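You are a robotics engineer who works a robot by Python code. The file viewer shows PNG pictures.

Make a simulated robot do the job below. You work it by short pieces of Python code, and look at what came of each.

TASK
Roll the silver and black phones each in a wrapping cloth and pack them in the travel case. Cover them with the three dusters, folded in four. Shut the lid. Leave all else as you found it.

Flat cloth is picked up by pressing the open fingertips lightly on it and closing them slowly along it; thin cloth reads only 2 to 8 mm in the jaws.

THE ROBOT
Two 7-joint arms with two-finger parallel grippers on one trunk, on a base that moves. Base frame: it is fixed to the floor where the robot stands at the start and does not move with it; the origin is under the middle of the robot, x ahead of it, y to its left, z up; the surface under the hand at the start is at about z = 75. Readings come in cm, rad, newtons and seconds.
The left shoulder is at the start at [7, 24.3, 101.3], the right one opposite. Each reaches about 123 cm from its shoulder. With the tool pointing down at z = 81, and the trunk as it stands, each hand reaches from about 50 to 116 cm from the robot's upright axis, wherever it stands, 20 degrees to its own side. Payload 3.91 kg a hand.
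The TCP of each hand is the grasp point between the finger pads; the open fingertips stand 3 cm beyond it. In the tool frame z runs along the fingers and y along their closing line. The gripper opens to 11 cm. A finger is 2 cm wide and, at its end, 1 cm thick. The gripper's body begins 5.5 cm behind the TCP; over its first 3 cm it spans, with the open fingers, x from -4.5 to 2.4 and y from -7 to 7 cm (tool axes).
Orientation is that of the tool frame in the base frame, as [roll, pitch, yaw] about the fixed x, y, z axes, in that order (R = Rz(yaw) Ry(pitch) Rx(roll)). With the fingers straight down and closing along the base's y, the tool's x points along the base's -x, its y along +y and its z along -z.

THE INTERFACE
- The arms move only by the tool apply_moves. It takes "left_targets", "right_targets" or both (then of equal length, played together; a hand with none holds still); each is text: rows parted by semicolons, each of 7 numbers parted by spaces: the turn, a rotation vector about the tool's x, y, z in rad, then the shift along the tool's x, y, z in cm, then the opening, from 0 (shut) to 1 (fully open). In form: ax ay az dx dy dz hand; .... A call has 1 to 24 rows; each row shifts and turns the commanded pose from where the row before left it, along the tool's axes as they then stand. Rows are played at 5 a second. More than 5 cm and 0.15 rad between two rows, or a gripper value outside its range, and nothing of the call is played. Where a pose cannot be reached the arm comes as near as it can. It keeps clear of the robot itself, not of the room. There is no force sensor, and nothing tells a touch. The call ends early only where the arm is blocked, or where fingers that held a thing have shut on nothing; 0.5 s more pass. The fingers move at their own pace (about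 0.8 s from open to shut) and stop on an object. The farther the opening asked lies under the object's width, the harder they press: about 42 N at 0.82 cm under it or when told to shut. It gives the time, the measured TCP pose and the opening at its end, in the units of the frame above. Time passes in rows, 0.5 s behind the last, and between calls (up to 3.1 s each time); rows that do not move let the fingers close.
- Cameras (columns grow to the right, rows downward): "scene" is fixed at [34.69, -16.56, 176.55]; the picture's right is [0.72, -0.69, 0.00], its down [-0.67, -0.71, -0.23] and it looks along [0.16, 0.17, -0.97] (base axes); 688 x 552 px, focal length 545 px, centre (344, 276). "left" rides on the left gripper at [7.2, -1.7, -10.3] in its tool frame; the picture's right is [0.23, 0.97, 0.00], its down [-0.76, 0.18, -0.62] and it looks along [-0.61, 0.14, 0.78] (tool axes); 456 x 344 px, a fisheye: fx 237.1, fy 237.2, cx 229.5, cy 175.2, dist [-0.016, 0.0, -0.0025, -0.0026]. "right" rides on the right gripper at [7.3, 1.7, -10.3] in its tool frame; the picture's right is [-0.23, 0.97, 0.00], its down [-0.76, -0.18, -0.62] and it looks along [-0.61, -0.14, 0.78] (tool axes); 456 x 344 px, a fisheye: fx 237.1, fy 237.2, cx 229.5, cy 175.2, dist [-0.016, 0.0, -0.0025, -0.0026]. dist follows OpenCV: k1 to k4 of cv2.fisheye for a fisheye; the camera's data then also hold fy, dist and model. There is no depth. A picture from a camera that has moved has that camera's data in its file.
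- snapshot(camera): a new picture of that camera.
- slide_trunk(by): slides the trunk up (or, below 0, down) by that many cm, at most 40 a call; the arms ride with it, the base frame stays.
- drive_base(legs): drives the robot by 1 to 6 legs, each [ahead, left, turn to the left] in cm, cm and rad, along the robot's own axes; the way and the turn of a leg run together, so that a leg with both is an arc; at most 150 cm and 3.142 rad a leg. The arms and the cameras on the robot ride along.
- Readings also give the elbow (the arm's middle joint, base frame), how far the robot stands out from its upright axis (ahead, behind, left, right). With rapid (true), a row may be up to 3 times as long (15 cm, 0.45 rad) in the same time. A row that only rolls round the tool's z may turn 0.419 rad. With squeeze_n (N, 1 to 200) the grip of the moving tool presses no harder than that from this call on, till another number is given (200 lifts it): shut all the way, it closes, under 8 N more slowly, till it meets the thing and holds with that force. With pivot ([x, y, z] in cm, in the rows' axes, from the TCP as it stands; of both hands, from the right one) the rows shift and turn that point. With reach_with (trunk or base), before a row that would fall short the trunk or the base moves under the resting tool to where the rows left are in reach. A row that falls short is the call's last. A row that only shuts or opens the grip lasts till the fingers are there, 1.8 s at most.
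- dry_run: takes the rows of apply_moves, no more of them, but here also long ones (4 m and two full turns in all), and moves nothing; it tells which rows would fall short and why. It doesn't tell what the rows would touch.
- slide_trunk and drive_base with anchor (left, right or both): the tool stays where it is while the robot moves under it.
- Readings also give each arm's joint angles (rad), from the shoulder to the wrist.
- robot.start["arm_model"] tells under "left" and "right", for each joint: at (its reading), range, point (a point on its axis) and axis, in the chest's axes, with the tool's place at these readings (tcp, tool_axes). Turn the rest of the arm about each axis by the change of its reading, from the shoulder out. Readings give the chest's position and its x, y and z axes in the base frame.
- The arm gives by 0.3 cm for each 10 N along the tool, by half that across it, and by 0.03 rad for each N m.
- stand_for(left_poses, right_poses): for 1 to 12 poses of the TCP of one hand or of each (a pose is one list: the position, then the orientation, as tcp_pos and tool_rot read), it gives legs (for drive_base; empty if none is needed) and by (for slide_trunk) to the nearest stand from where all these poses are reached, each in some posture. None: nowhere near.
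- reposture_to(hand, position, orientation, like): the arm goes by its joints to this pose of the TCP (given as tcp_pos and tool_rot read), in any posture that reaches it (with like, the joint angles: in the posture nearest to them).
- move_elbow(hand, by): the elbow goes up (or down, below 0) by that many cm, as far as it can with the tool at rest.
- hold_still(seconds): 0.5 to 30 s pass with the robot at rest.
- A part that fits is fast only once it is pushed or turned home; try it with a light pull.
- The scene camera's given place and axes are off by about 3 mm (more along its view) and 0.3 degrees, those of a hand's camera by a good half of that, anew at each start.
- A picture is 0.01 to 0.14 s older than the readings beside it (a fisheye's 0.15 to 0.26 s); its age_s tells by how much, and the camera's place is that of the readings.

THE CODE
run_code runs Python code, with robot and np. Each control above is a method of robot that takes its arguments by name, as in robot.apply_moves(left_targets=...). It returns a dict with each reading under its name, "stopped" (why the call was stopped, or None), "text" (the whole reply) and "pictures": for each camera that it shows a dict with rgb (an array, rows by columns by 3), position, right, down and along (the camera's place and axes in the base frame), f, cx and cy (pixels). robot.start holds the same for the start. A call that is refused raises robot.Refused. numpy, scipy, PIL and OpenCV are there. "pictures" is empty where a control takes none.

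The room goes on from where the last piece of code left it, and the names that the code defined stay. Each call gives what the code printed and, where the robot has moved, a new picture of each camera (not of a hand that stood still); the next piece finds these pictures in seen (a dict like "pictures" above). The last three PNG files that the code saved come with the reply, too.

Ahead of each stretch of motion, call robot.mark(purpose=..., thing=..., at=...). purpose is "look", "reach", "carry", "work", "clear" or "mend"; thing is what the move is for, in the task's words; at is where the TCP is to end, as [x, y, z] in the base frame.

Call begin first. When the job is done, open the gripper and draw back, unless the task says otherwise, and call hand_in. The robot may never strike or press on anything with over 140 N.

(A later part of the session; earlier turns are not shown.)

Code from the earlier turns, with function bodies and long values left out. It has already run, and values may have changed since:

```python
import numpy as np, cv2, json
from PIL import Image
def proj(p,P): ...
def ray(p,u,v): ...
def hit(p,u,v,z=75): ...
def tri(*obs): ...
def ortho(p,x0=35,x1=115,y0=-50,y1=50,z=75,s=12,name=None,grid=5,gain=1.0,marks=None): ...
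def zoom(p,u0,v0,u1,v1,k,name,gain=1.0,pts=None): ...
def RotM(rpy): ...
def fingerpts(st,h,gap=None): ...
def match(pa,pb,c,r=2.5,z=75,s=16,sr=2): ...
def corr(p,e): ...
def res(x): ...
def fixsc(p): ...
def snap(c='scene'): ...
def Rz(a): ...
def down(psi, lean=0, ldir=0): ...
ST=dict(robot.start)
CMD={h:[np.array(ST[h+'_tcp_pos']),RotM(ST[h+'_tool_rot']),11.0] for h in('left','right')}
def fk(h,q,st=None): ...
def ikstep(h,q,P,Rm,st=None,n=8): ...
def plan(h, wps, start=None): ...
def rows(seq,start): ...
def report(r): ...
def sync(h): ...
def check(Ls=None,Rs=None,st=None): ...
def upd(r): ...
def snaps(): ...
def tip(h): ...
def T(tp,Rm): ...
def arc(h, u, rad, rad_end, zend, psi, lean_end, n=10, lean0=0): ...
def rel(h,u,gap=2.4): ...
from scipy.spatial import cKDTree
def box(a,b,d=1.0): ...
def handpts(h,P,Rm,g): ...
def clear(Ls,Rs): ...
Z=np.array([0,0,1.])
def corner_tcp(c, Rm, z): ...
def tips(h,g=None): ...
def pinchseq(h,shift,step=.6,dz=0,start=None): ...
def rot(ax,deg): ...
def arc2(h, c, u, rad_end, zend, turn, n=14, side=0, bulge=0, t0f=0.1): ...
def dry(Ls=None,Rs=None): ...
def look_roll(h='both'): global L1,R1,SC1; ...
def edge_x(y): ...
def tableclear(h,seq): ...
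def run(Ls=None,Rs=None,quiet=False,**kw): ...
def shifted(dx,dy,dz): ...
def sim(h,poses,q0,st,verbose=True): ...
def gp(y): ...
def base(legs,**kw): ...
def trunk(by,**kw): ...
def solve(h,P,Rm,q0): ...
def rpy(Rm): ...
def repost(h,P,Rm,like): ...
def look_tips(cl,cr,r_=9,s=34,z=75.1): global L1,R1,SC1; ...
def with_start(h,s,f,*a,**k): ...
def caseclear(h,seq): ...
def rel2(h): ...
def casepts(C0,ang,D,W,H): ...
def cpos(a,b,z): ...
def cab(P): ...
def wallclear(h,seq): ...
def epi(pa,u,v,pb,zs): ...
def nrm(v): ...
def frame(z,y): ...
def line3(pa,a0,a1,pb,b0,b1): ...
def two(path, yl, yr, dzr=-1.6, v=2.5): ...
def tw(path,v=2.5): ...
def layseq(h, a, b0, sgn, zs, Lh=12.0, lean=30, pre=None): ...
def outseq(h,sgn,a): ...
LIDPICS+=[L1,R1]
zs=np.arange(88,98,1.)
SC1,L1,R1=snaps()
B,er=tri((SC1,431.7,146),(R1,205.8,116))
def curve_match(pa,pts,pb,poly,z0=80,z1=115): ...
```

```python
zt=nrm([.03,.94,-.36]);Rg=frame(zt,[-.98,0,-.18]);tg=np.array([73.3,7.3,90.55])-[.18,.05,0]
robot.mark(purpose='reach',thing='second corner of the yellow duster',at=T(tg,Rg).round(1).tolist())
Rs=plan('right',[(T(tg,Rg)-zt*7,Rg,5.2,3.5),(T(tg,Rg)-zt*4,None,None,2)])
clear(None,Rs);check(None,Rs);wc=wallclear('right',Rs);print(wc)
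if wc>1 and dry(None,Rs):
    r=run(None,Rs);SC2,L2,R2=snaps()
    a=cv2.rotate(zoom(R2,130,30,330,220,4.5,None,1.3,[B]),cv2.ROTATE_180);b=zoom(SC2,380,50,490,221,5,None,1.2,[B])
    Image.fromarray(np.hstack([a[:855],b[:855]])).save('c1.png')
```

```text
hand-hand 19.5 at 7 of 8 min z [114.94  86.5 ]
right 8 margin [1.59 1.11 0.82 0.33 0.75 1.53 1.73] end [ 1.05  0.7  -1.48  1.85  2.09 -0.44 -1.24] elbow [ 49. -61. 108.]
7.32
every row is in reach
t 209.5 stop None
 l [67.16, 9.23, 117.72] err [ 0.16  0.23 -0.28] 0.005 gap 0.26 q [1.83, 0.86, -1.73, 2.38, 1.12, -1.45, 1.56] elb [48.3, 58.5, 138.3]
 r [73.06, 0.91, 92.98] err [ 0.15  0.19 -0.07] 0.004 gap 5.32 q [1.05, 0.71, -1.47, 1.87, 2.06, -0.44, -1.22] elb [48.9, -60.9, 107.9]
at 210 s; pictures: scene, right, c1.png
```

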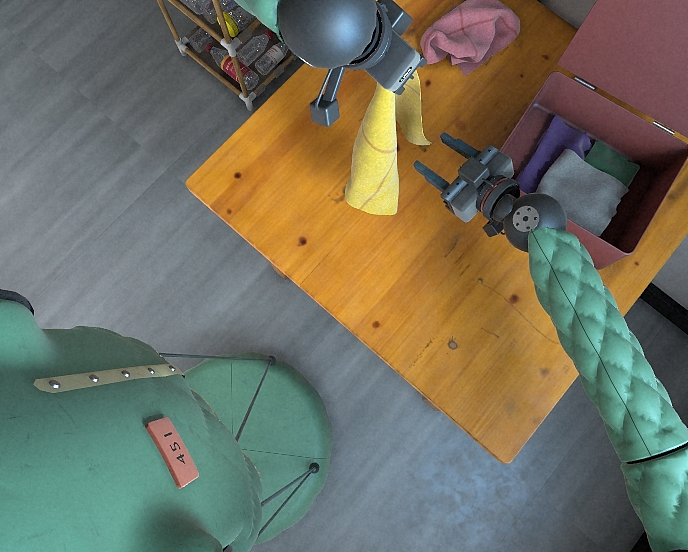

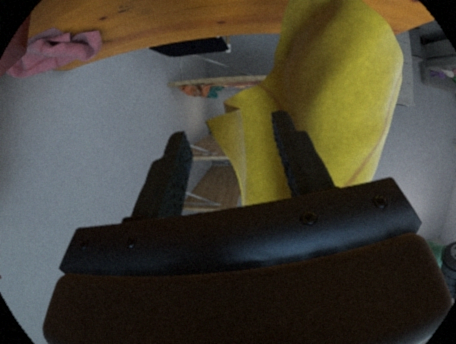

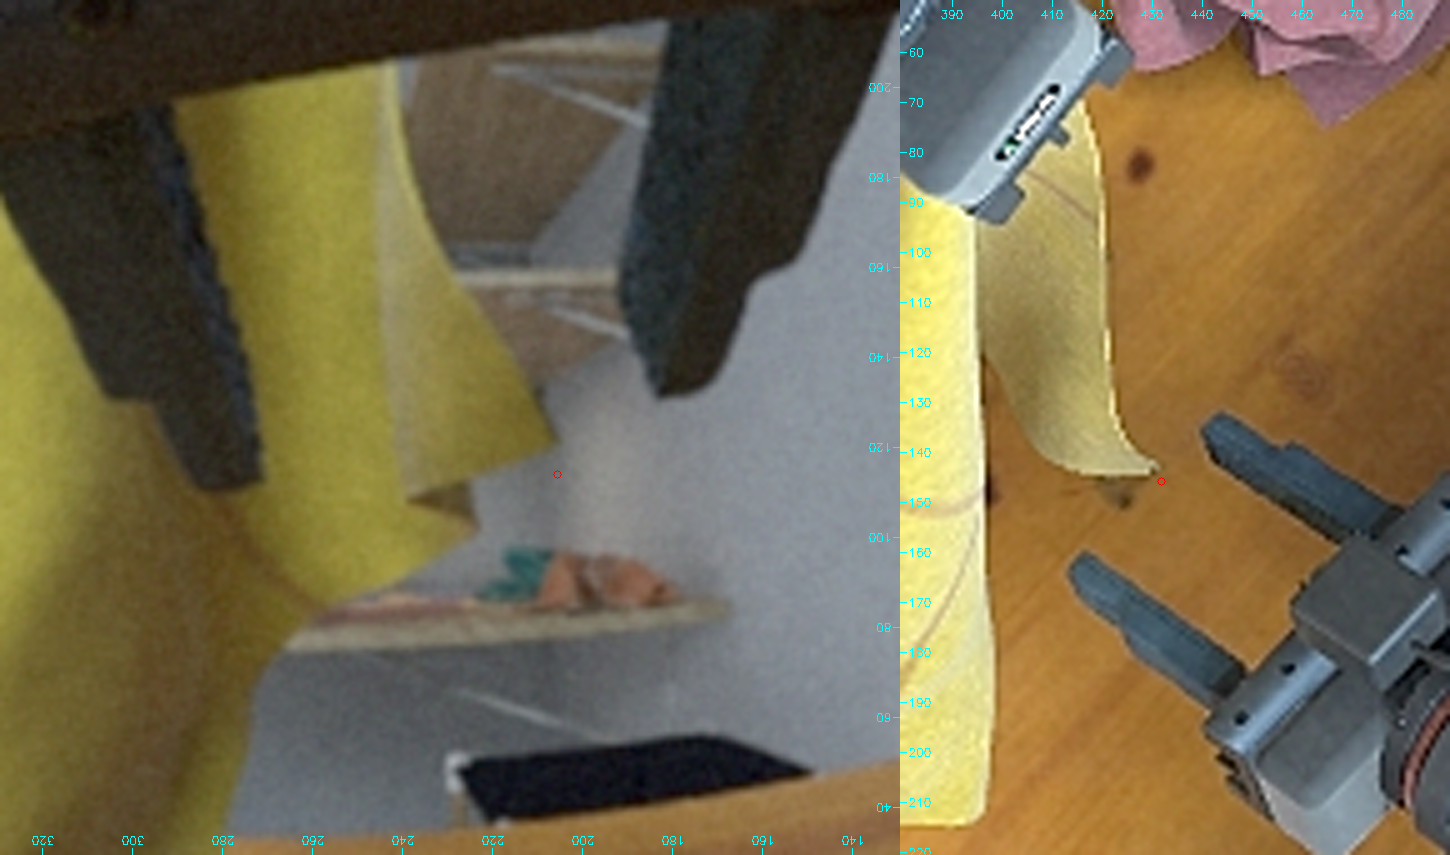

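```python
B,er=tri((SC2,430.7,144.2),(R2,205.5,121));print(B,er)
tg=tg+[0,.25,.4]
Rs=plan('right',[(T(tg,Rg),None,None,1.6),(None,None,None),(None,None,0)])
r=run(None,Rs,squeeze_n=25);SC2,L2,R2=snaps()
a=cv2.rotate(zoom(R2,130,30,330,220,4.5,None,1.3),cv2.ROTATE_180);b=zoom(SC2,380,50,490,221,5,None,1.2)
Image.fromarray(np.hstack([a[:855],b[:855]])).save('c1.png')
```

```text
[74.64474088  4.51020155 90.87366475] [np.float64(0.1), np.float64(0.1)]
t 214.0 stop None
 l [67.15, 9.24, 117.73] err [ 0.15  0.24 -0.27] 0.005 gap 0.26 q [1.82, 0.86, -1.73, 2.38, 1.12, -1.45, 1.56] elb [48.3, 58.5, 138.4]
 r [73.22, 4.84, 92.0] err [ 0.19  0.14 -0.02] 0.007 gap 0.2 q [1.06, 0.64, -1.5, 1.83, 2.03, -0.4, -1.18] elb [51.0, -57.8, 107.3]
at 214 s; pictures: scene, right, c1.png
```

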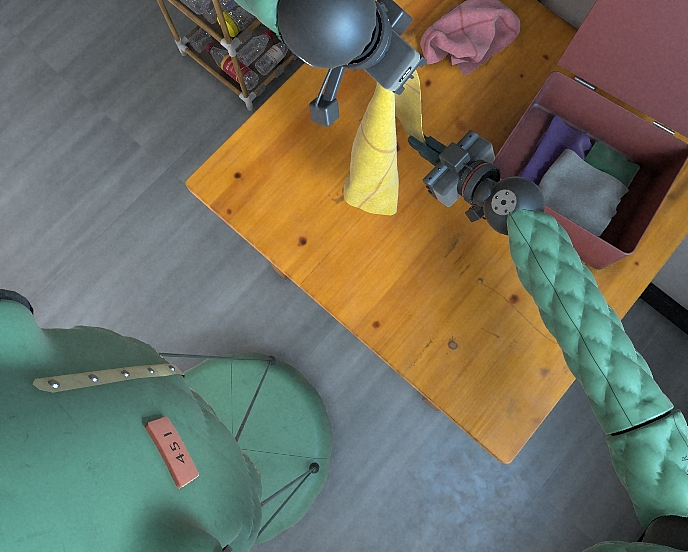

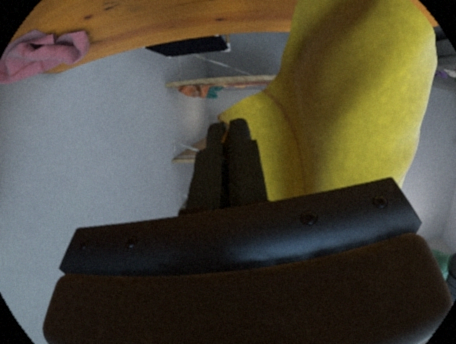

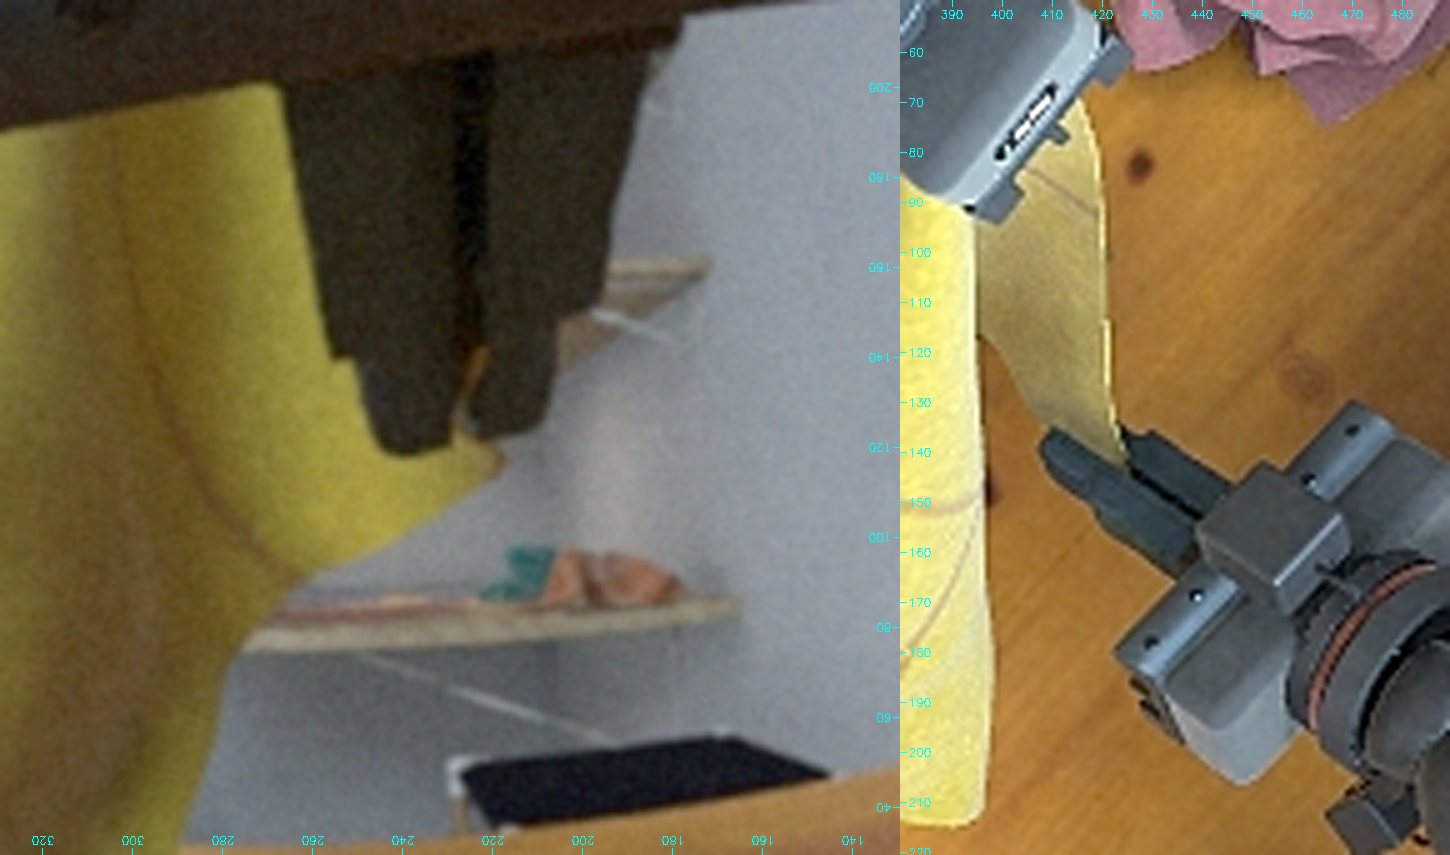

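```python
robot.mark(purpose='work',thing='spread the yellow duster by its two corners',at=[71,-2,108])
Ra=down(0,25,0);Rb=down(90,8,90)
Ls=plan('left',[(T([72,21.7,106.6],Ra),Ra,0,3,10)])
Rs=plan('right',[(T([71.3,-2.2,105],Rb),Rb,0,3,10)])
print(len(Ls),len(Rs),[float(round(np.linalg.norm(a[0]+3*a[1][:,2]-b[0]-1.5*b[1][:,2]),1)) for a,b in zip(Ls,Rs)])
clear(Ls,Rs);check(Ls,Rs)
if dry(Ls,Rs):
    r=run(Ls,Rs);SC1,L1,R1=snaps();zoom(SC1,280,0,540,260,4,'c1.png',1.2)
```

```text
10 10 [22.6, 20.8, 19.5, 18.6, 18.2, 18.4, 19.2, 20.4, 22.1, 24.1]
hand-hand 12.7 at 6 of 10 min z [106.18  88.43]
left 10 margin [1.16 1.27 0.75 0.16 1.72 0.58 1.47] end [ 1.73  1.07 -1.82  2.26  1.14 -1.29  1.26] elbow [ 40.  66. 133.]
right 10 margin [1.05 0.88 0.54 0.54 0.94 0.95 2.02] end [ 1.91  0.48 -2.03  1.96  1.79 -1.06 -0.21] elbow [ 59. -50. 145.]
every row is in reach
t 217.2 stop None
 l [70.81, 21.91, 109.11] err [ 0.08  0.21 -0.21] 0.004 gap 0.26 q [1.74, 1.08, -1.82, 2.28, 1.13, -1.29, 1.27] elb [39.5, 66.1, 133.3]
 r [71.52, -2.44, 108.01] err [0.22 0.18 0.04] 0.004 gap 0.2 q [1.81, 0.52, -1.89, 1.97, 1.71, -1.17, -0.18] elb [58.6, -52.4, 139.8]
at 218 s; pictures: scene, right, left, c1.png
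```

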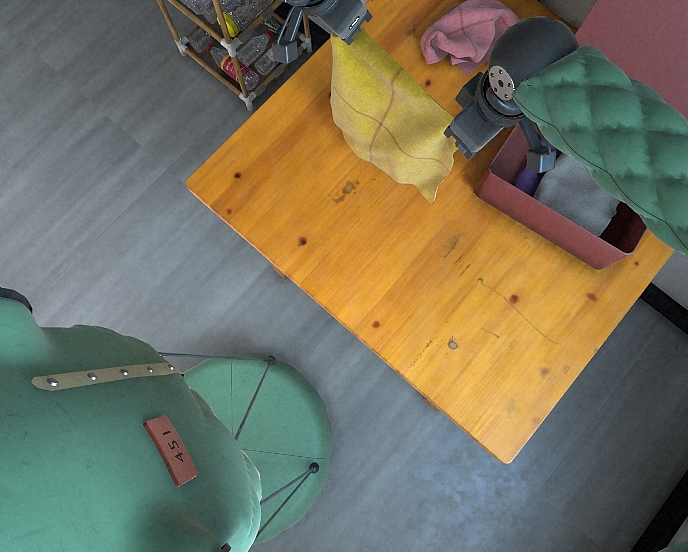

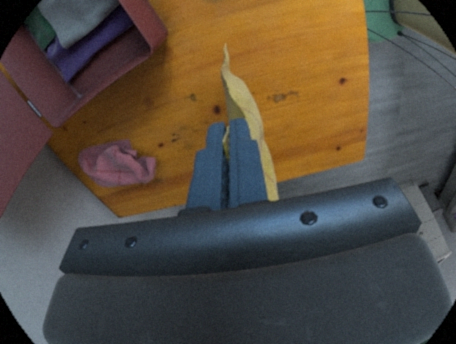

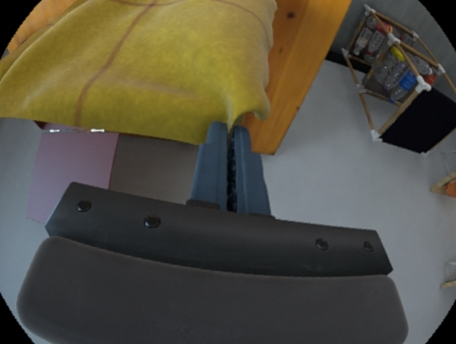

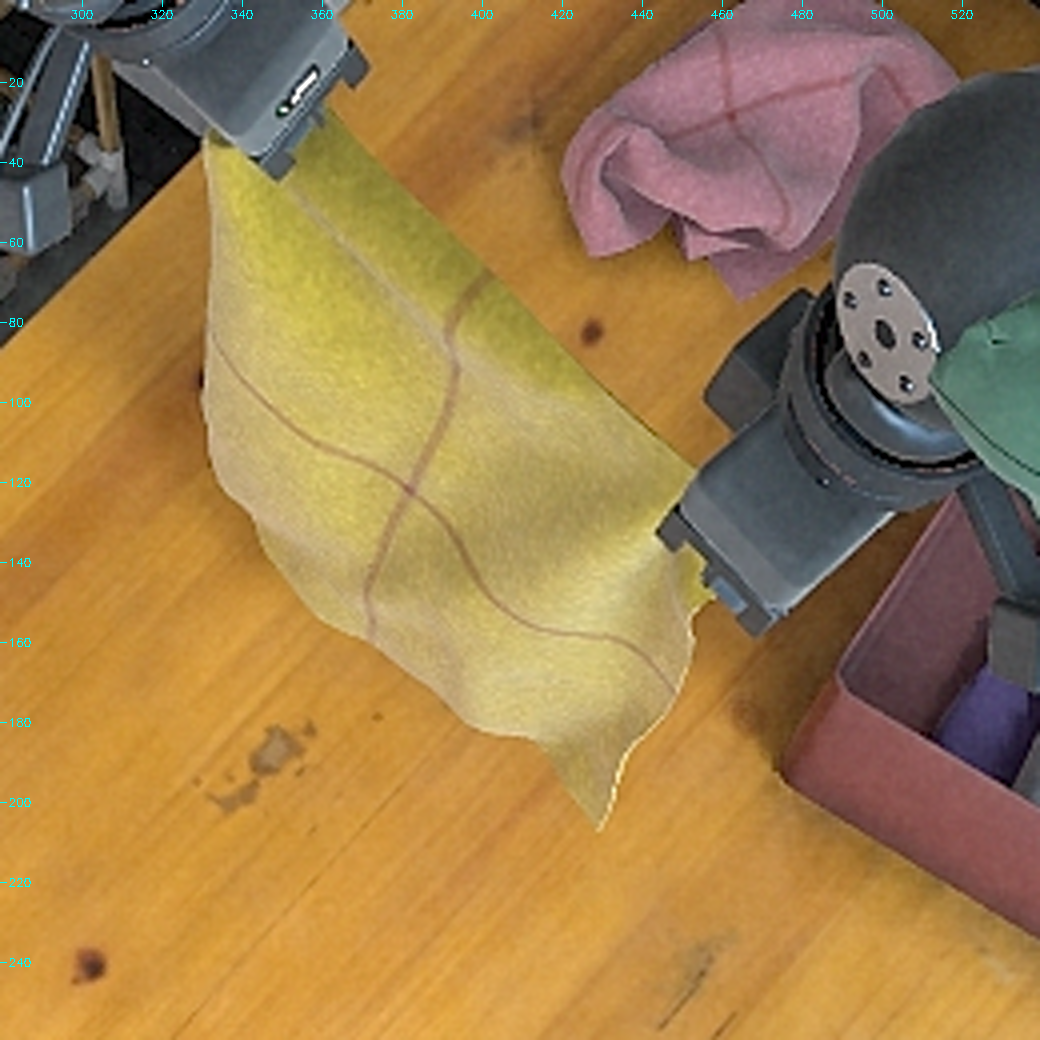

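```python
robot.mark(purpose='work',thing='fold the yellow duster in half',at=[53,-2.4,91])
Rb=down(90,5,90)
Ls,Rs=two([(71,104,down(0,22,0),Rb,.8),(61.5,98,down(0,18,0),Rb,1),(54.5,94,down(0,13,0),Rb,1.3),(52,89.8,down(0,7,0),Rb,1.7)],21.8,-2.4)
clear(Ls,Rs);check(Ls,Rs)
if dry(Ls,Rs):
    r=run(Ls,Rs);SC1,L1,R1=snaps()
    Image.fromarray(np.hstack([ortho(SC1,46,78,-8,32,z=75.2,s=24,gain=1.1),ortho(R1,46,78,-10,20,z=75.2,s=24,gain=1.1)])).save('c1.png')
```

```text
hand-hand 14.9 at 3 of 13 min z [89.68 88.11]
left 13 margin [1.25 1.42 0.58 0.05 1.7  0.71 1.59] end [ 1.52  1.13 -1.99  2.43  1.08 -1.27  1.4 ] elbow [ 38.  68. 126.]
right 13 margin [1.17 0.85 0.48 0.25 1.17 0.83 2.7 ] end [ 1.64  0.45 -2.09  2.27  1.26 -1.08  0.3 ] elbow [ 61. -49. 131.]
every row is in reach
t 223.1 stop None
 l [53.49, 21.87, 92.5] err [ 0.16  0.07 -0.28] 0.003 gap 0.26 q [1.51, 1.14, -1.97, 2.44, 1.07, -1.28, 1.4] elb [36.91, 67.7, 126.3]
 r [52.27, -2.57, 91.08] err [ 0.27  0.09 -0.11] 0.005 gap 0.2 q [1.63, 0.45, -2.08, 2.28, 1.25, -1.09, 0.31] elb [61.2, -49.2, 130.7]
at 223 s; pictures: scene, right, left, c1.png
```

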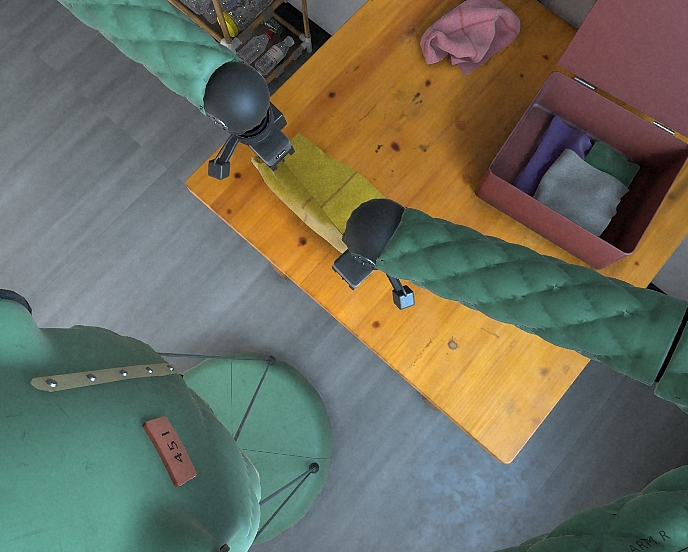

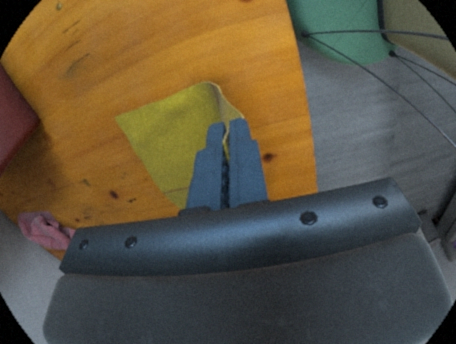

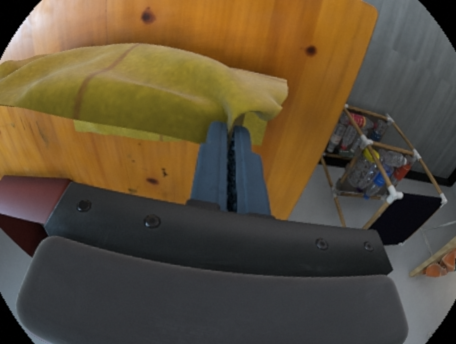

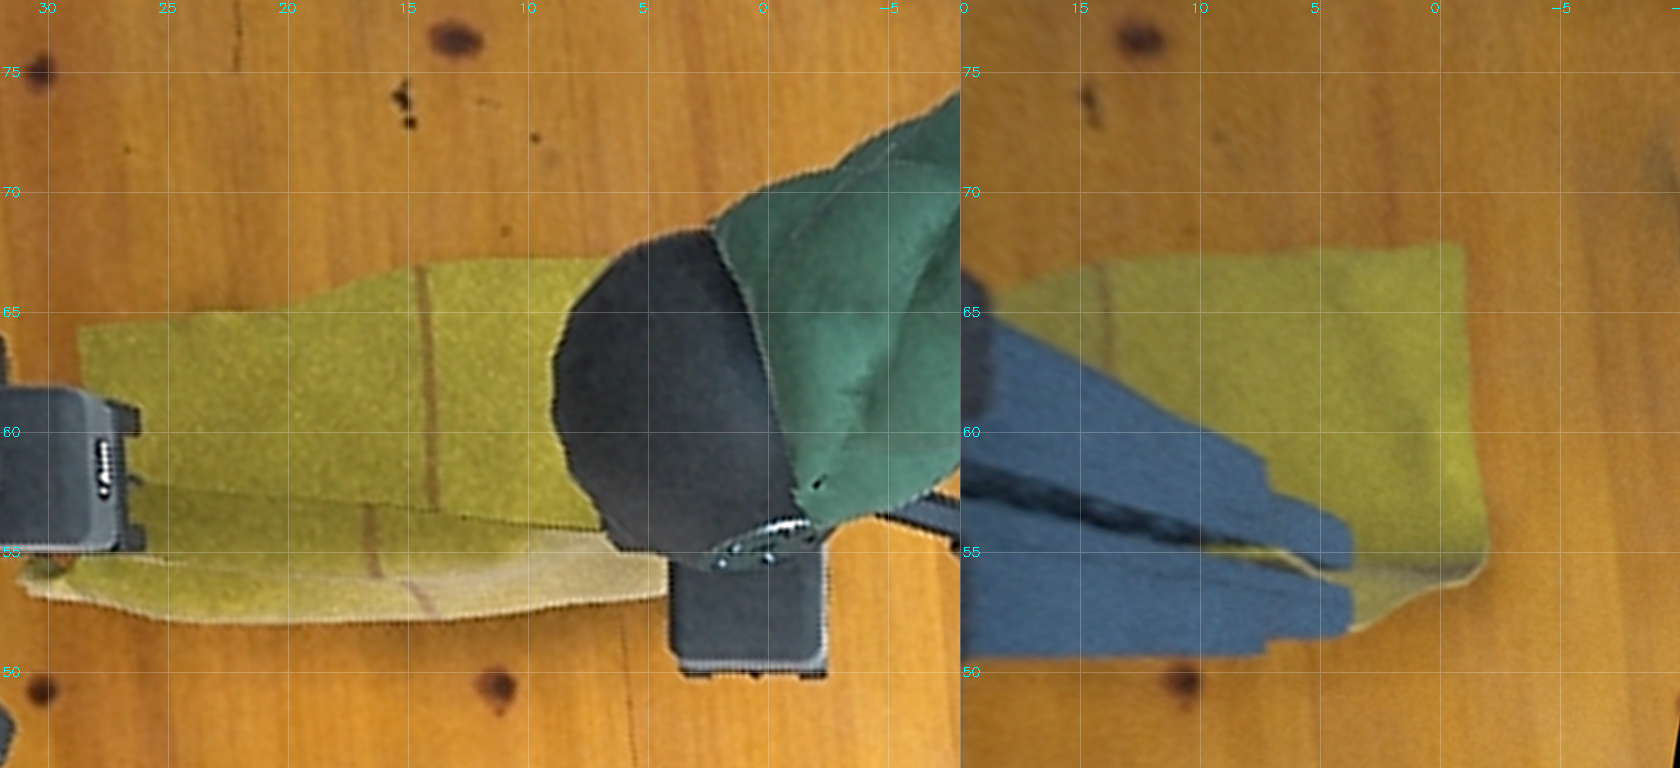

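```python
Ls,Rs=tw([([57.3,22.9,86.6],down(2,3,0),[56.5,-1.3,86.3],down(92,12,182)),
          ([60.8,23.8,83],down(4,0,180),[60.5,-.4,83.2],down(94,26,184)),
          ([63,24.2,79.6],down(6,4,186),[63.6,-.05,79.8],down(96,37,186)),
          ([63.9,24.2,76.8],down(6,7,186),[64.7,0,77.2],down(96,45,186))])
clear(Ls,Rs);check(Ls,Rs);cc=caseclear('right',Rs);print(cc)
if cc>1 and dry(Ls,Rs):
    r=run(Ls,Rs);SC1,L1,R1=snaps();ortho(SC1,44,78,-8,34,z=75.5,s=26,name='o1.png',gain=1.1)
    Image.fromarray(np.hstack([zoom(L1,60,0,360,220,3,None,1.2),zoom(R1,96,0,396,220,3,None,1.2)])).save('c1.png')
```

```text
hand-hand 13.4 at 2 of 11 min z [76.68 76.39]
left 11 margin [1.46 1.36 0.58 0.13 1.51 0.74 1.63] end [ 1.39  0.96 -1.98  1.98  1.35 -1.16  1.17] elbow [ 44.  63. 122.]
right 11 margin [1.34 0.66 0.49 0.32 0.73 0.52 2.36] end [ 1.37  0.26 -2.    1.43  2.13 -1.49 -0.64] elbow [ 63. -39. 117.]
3.04
every row is in reach
t 226.1 stop None
 l [64.37, 24.33, 79.49] err [ 0.11  0.09 -0.29] 0.002 gap 0.26 q [1.4, 0.97, -2.0, 2.0, 1.34, -1.15, 1.19] elb [43.7, 62.8, 122.3]
 r [66.96, 0.27, 79.31] err [ 0.15  0.05 -0.01] 0.003 gap 0.2 q [1.37, 0.27, -1.99, 1.46, 2.11, -1.48, -0.62] elb [62.8, -39.5, 117.2]
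at 226 s; pictures: scene, right, left, o1.png, c1.png
```

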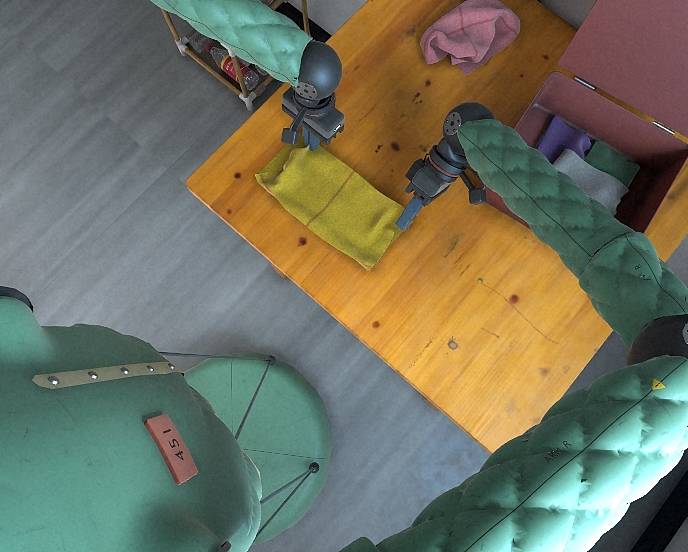

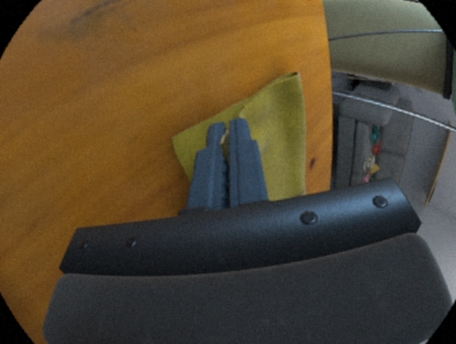

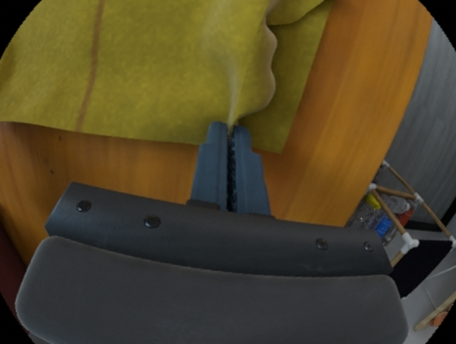

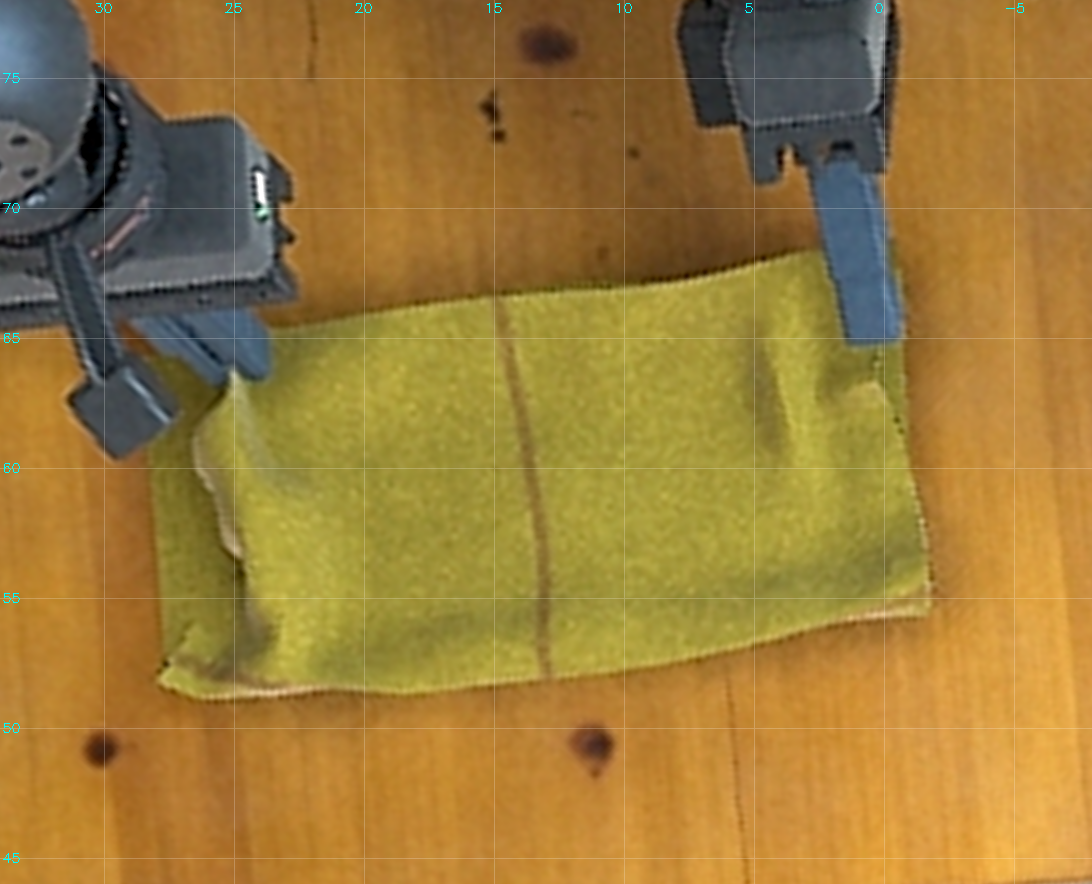

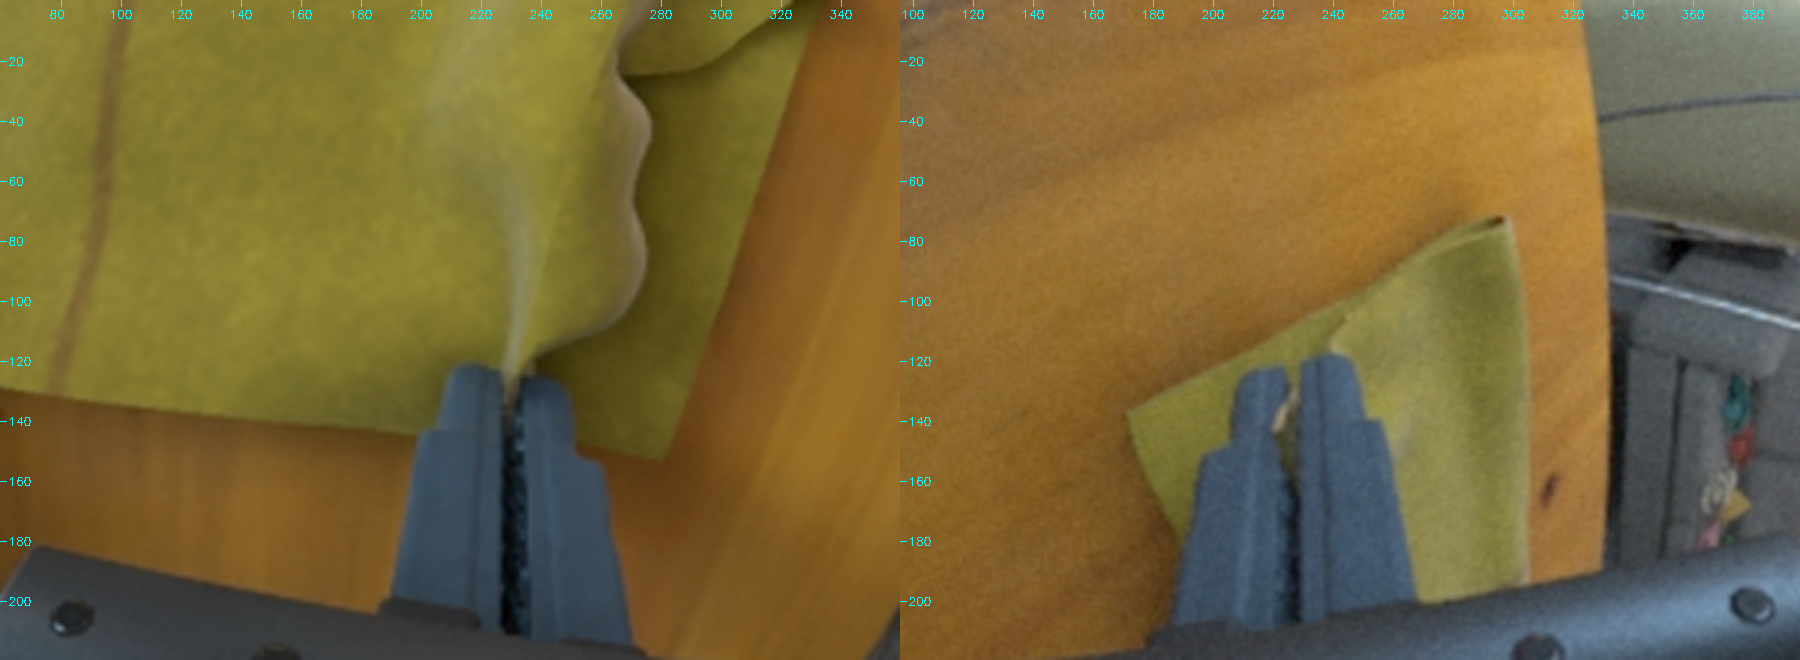

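```python
Ra=down(6,3,186);Vy=Rz(np.radians(6))@np.array([0,1.,0])
p0=T([63.9,23.5,75.45],Ra)+Z*.13
Ls=plan('left',[(p0+Z*.5,Ra,0,1,2),(p0,None,0,1),(None,None,None)]);r=run(Ls,None)
Ls=[(p0+Vy*s,Ra,g) for s,g in[(0,1.3),(.55,2.1),(1.05,2.9),(1.5,3.7),(1.9,4.5),(2.3,4.7),(2.35,4.7)]]
r=run(Ls,None);L1=snap('left');zoom(L1,100,0,380,220,4,'c1.png',1.2)
```

```text
t 227.4 stop None
 l [64.25, 23.59, 78.41] err [ 0.19  0.07 -0.17] 0.004 gap 0.26 q [1.38, 0.97, -2.0, 2.02, 1.23, -1.12, 1.26] elb [43.8, 62.6, 121.6]
 r [67.01, 0.32, 79.24] err [ 0.2   0.1  -0.08] 0.003 gap 0.2 q [1.37, 0.26, -1.99, 1.45, 2.11, -1.48, -0.62] elb [62.8, -39.4, 117.1]
t 229.3 stop None
 l [63.98, 25.92, 78.31] err [ 0.17  0.07 -0.27] 0.004 gap 4.53 q [1.4, 1.0, -2.02, 2.02, 1.24, -1.11, 1.22] elb [42.4, 63.8, 122.2]
 r [67.01, 0.35, 79.24] err [ 0.2   0.13 -0.08] 0.002 gap 0.2 q [1.37, 0.26, -1.98, 1.45, 2.11, -1.48, -0.62] elb [62.8, -39.4, 117.1]
at 230 s; pictures: scene, left, c1.png
```

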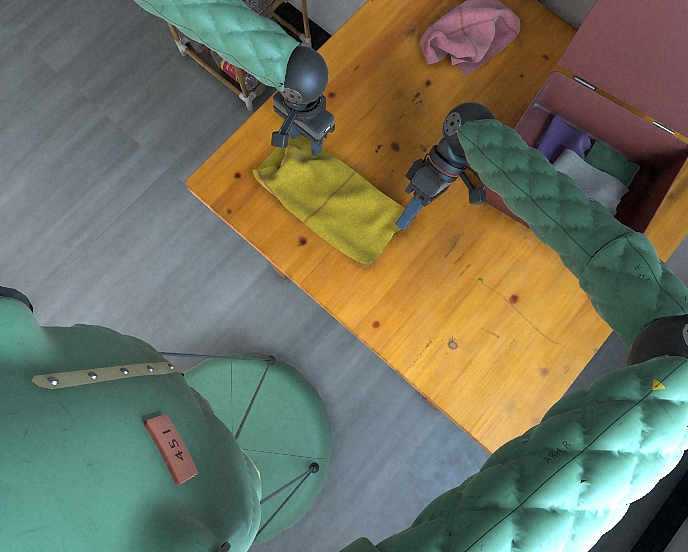

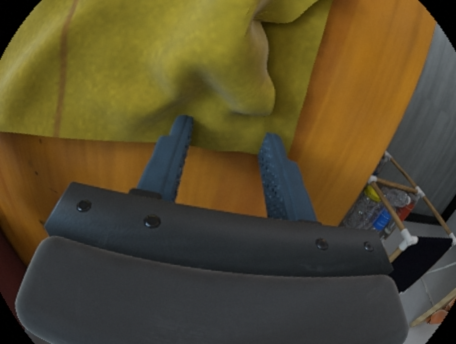

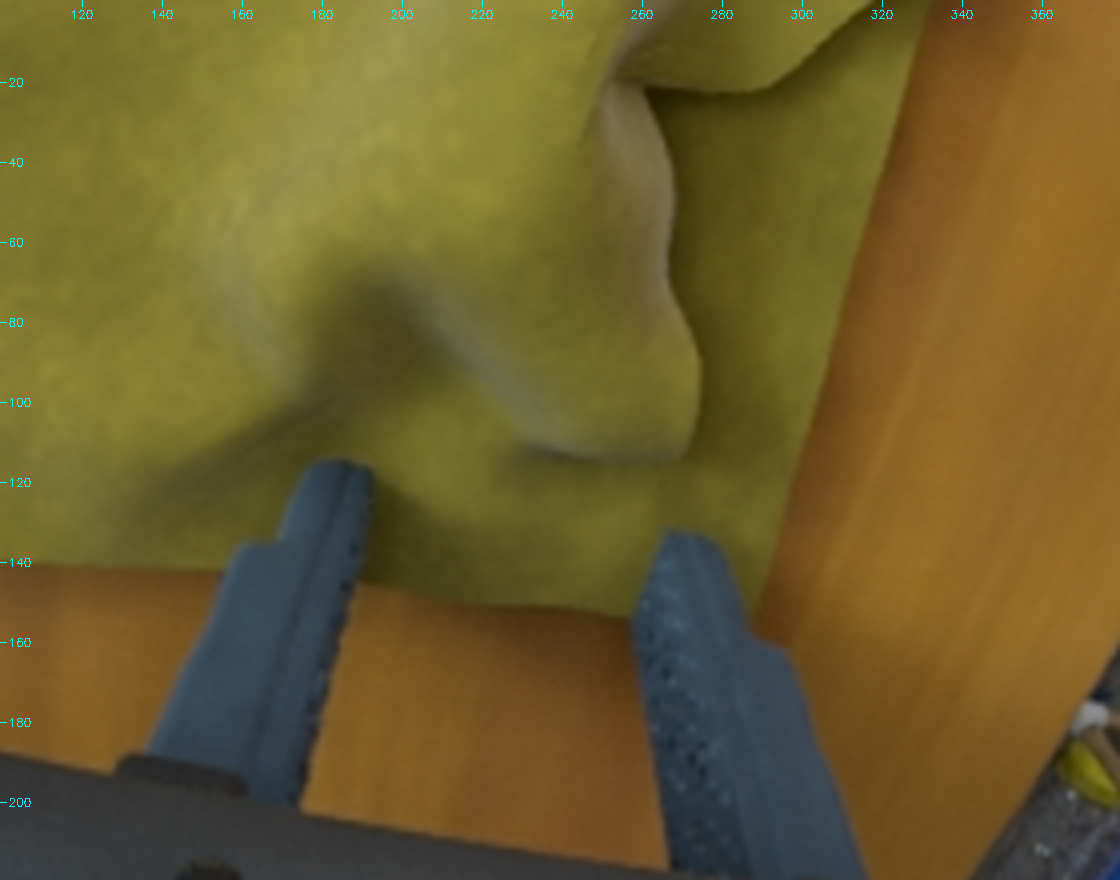

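```python
robot.mark(purpose='clear',thing='yellow duster',at=[67,0.5,84])
Rb=down(96,34,186);Rb1=down(96,43,186)
Ls=plan('left',[(CMD['left'][0]+Z*1,None,None,1),(CMD['left'][0]+[1,.3,4.5],None,None,2)])
Rs=plan('right',[(T(tip('right')+[0,0,.5],Rb1),Rb1,1.8,1,2),(T(tip('right')+[3,.3,3.6],Rb),Rb,None,2.3)])
cc=caseclear('right',Rs);print(cc);assert cc>1
r=run(Ls,Rs,quiet=True)
robot.mark(purpose='reach',thing='middle line of the half-folded yellow duster',at=[59.5,13.6,78.2])
Rs=plan('right',[([63,6,86],down(55,12,180),5,4),([59.5,13.6,84],down(6),6.5,4)])
Ls=plan('left',[([78,28,91],down(3,8,0),5,4),([92,23,90],down(0,10,0),5,3)])
clear(Ls,Rs);print(caseclear('right',Rs))
if dry(Ls,Rs):
    r=run(Ls,Rs);SC1,L1,R1=snaps()
    ortho(R1,46,74,-6,34,z=75.5,s=28,name='o1.png',gain=1.1,marks=tips('right'))
    zoom(SC1,240,110,430,290,5,'c1.png',1.1)
```

```text
3.38
hand-hand 11.0 at 6 of 13 min z [82.04 80.02]
4.99
every row is in reach
t 234.7 stop None
 l [92.11, 23.1, 89.71] err [ 0.11  0.1  -0.29] 0.006 gap 4.84 q [1.52, 0.76, -1.87, 1.57, 1.38, -1.12, 0.88] elb [52.8, 54.7, 126.0]
 r [59.68, 13.67, 83.94] err [ 0.18  0.07 -0.06] 0.005 gap 6.6 q [1.66, 0.04, -2.17, 1.86, 1.47, -0.98, 1.72] elb [65.3, -27.5, 131.7]
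at 235 s; pictures: scene, right, left, o1.png, c1.png
```

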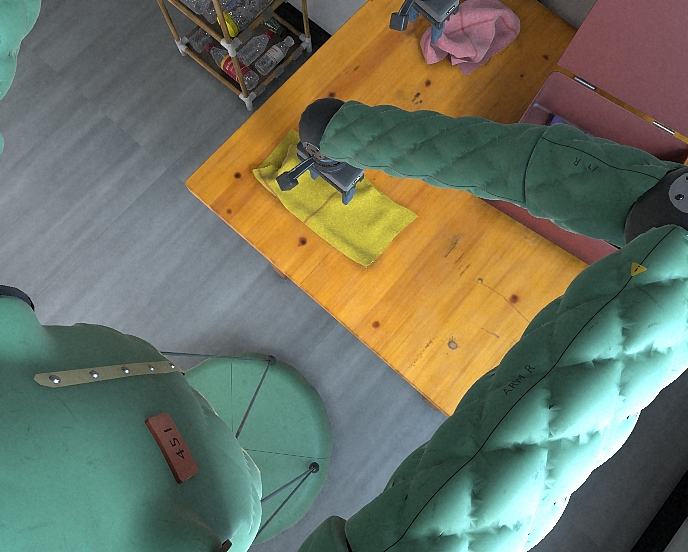

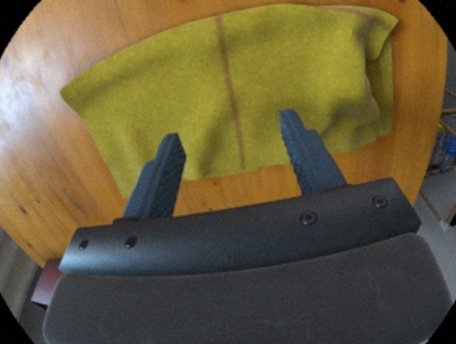

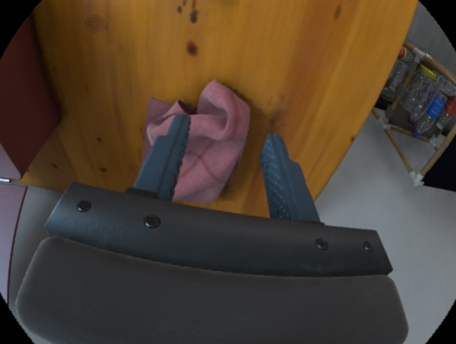

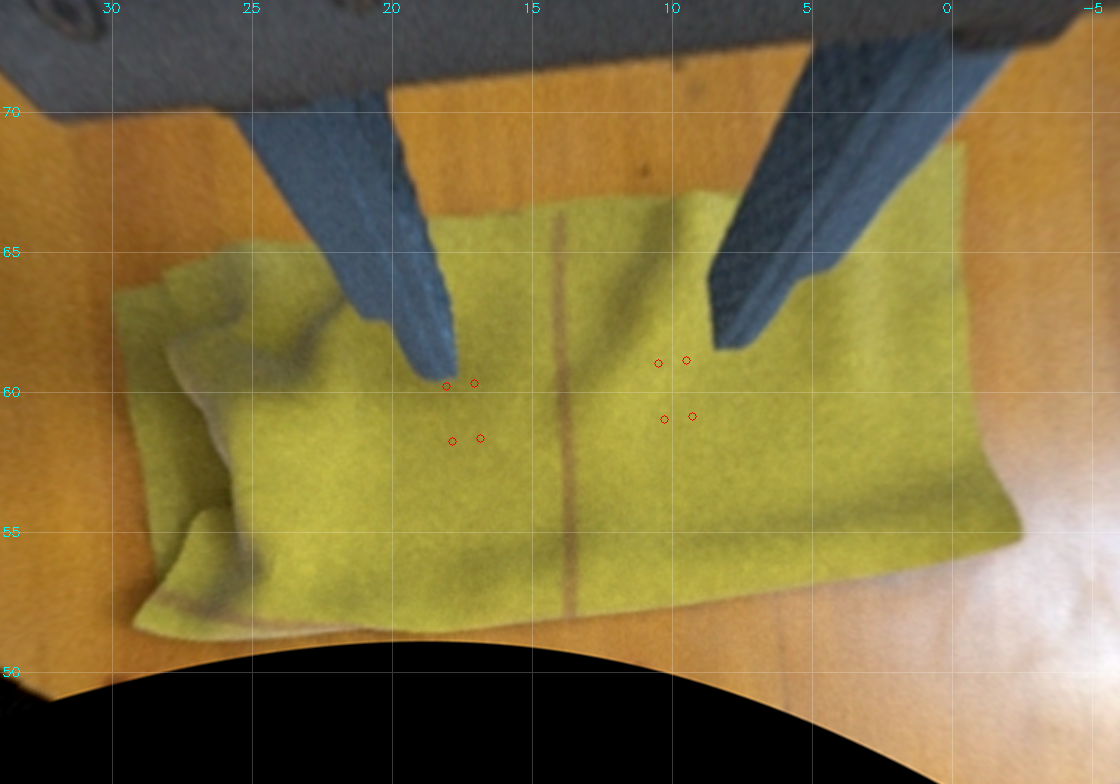

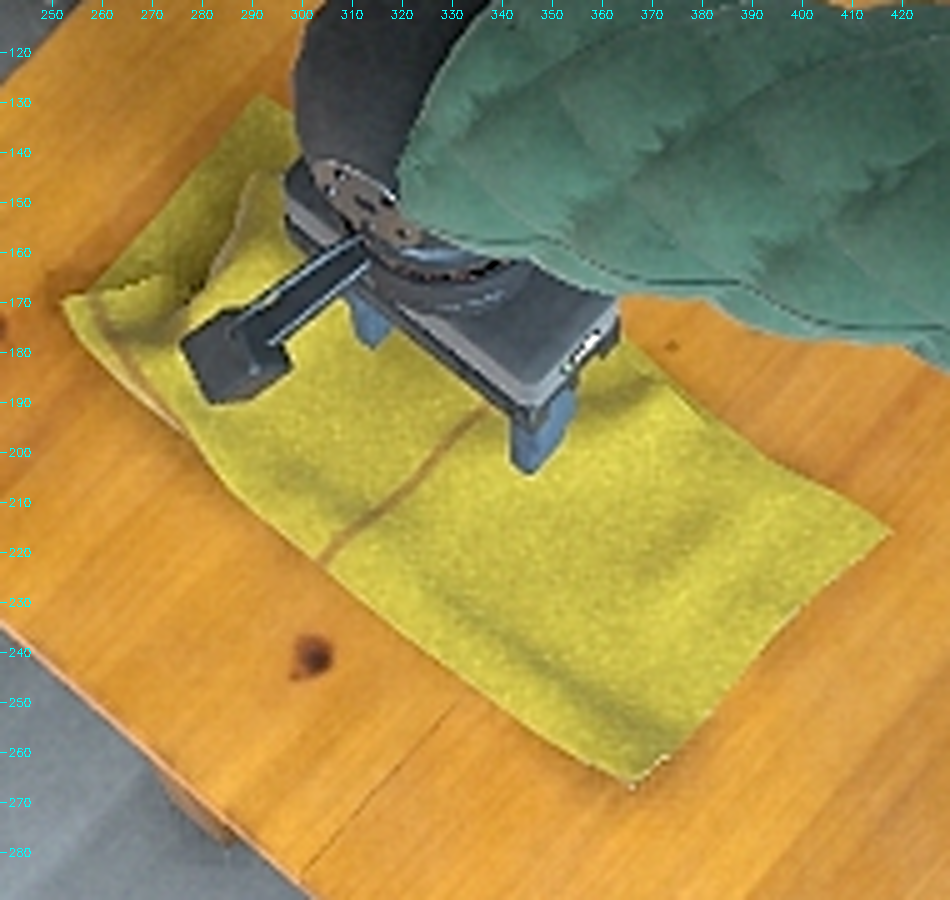

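```python
snaps()
ortho(SC1,40,122,-40,45,75.3,11,'o.png',gain=1.3)
zoom(R1,0,0,456,344,2,'r.png',1.3);zoom(L1,0,0,456,344,2,'l.png',1.3)
```

```text
at 235 s; pictures: o.png, r.png, l.png
```

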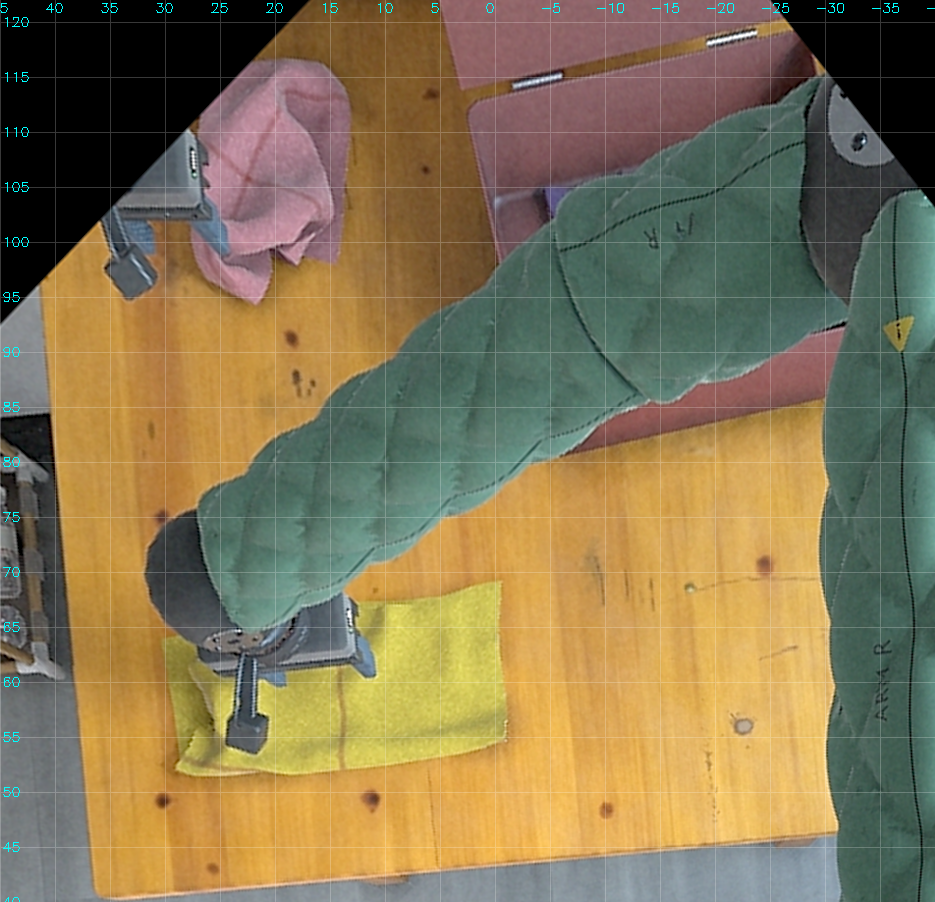

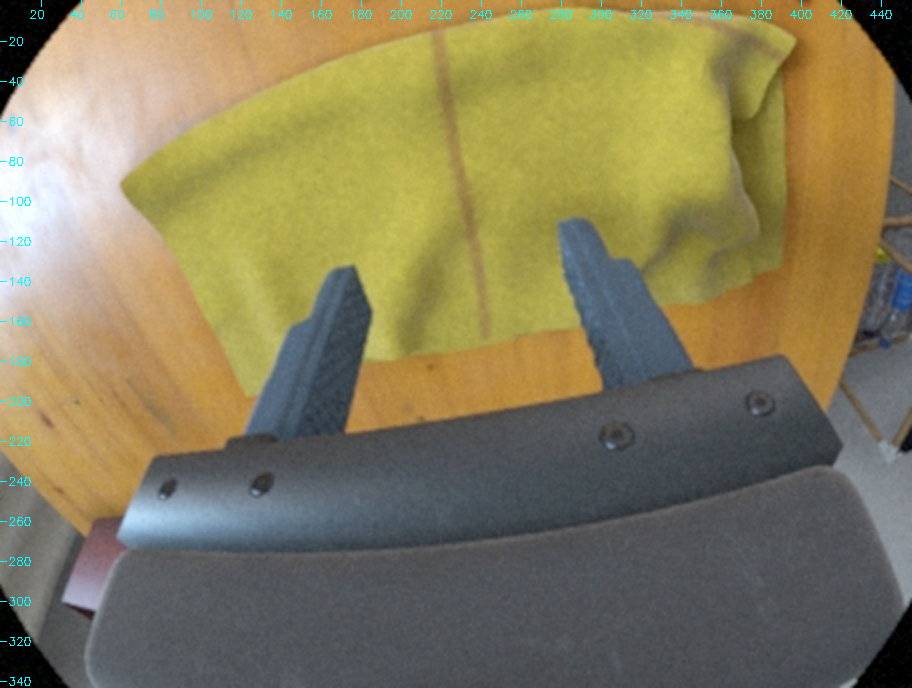

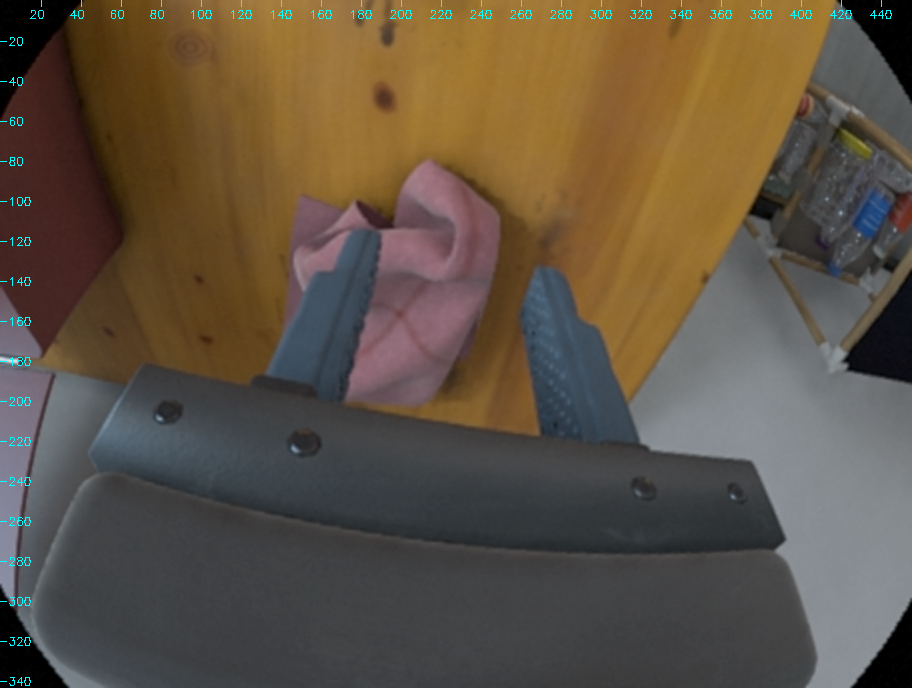

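```python
SC1,L1,R1=snaps()
ortho(R1,46,74,-6,34,75.4,26,'o.png',gain=1.3,grid=2,marks=[(59.5,13.6),(59.7,14.1)])
print(ST['right_tcp_pos'],ST['left_tcp_pos'])
print([k for k in ST.keys()])
print(ST['right_joint angles'],ST['left_joint angles'])
```

```text
[59.68, 13.67, 83.94] [92.11, 23.1, 89.71]
['stopped', 'text', 't', 'left_tcp_pos', 'left_tool_rot', 'left_finger_gap', 'left_joint angles', 'left_elbow', 'right_tcp_pos', 'right_tool_rot', 'right_finger_gap', 'right_joint angles', 'right_elbow', 'trunk travel left (down, up)', 'robot x, y, heading', 'stands out', 'chest position', 'chest axes', 'pictures', 'arm_model', "left joints allow a turn about the tool's z of", "right joints allow a turn about the tool's z of", 'right hand out of reach, approached as far as the arm can']
[1.656, 0.04, -2.166, 1.859, 1.471, -0.979, 1.719] [1.522, 0.757, -1.873, 1.566, 1.381, -1.115, 0.885]
at 235 s; pictures: o.png
```

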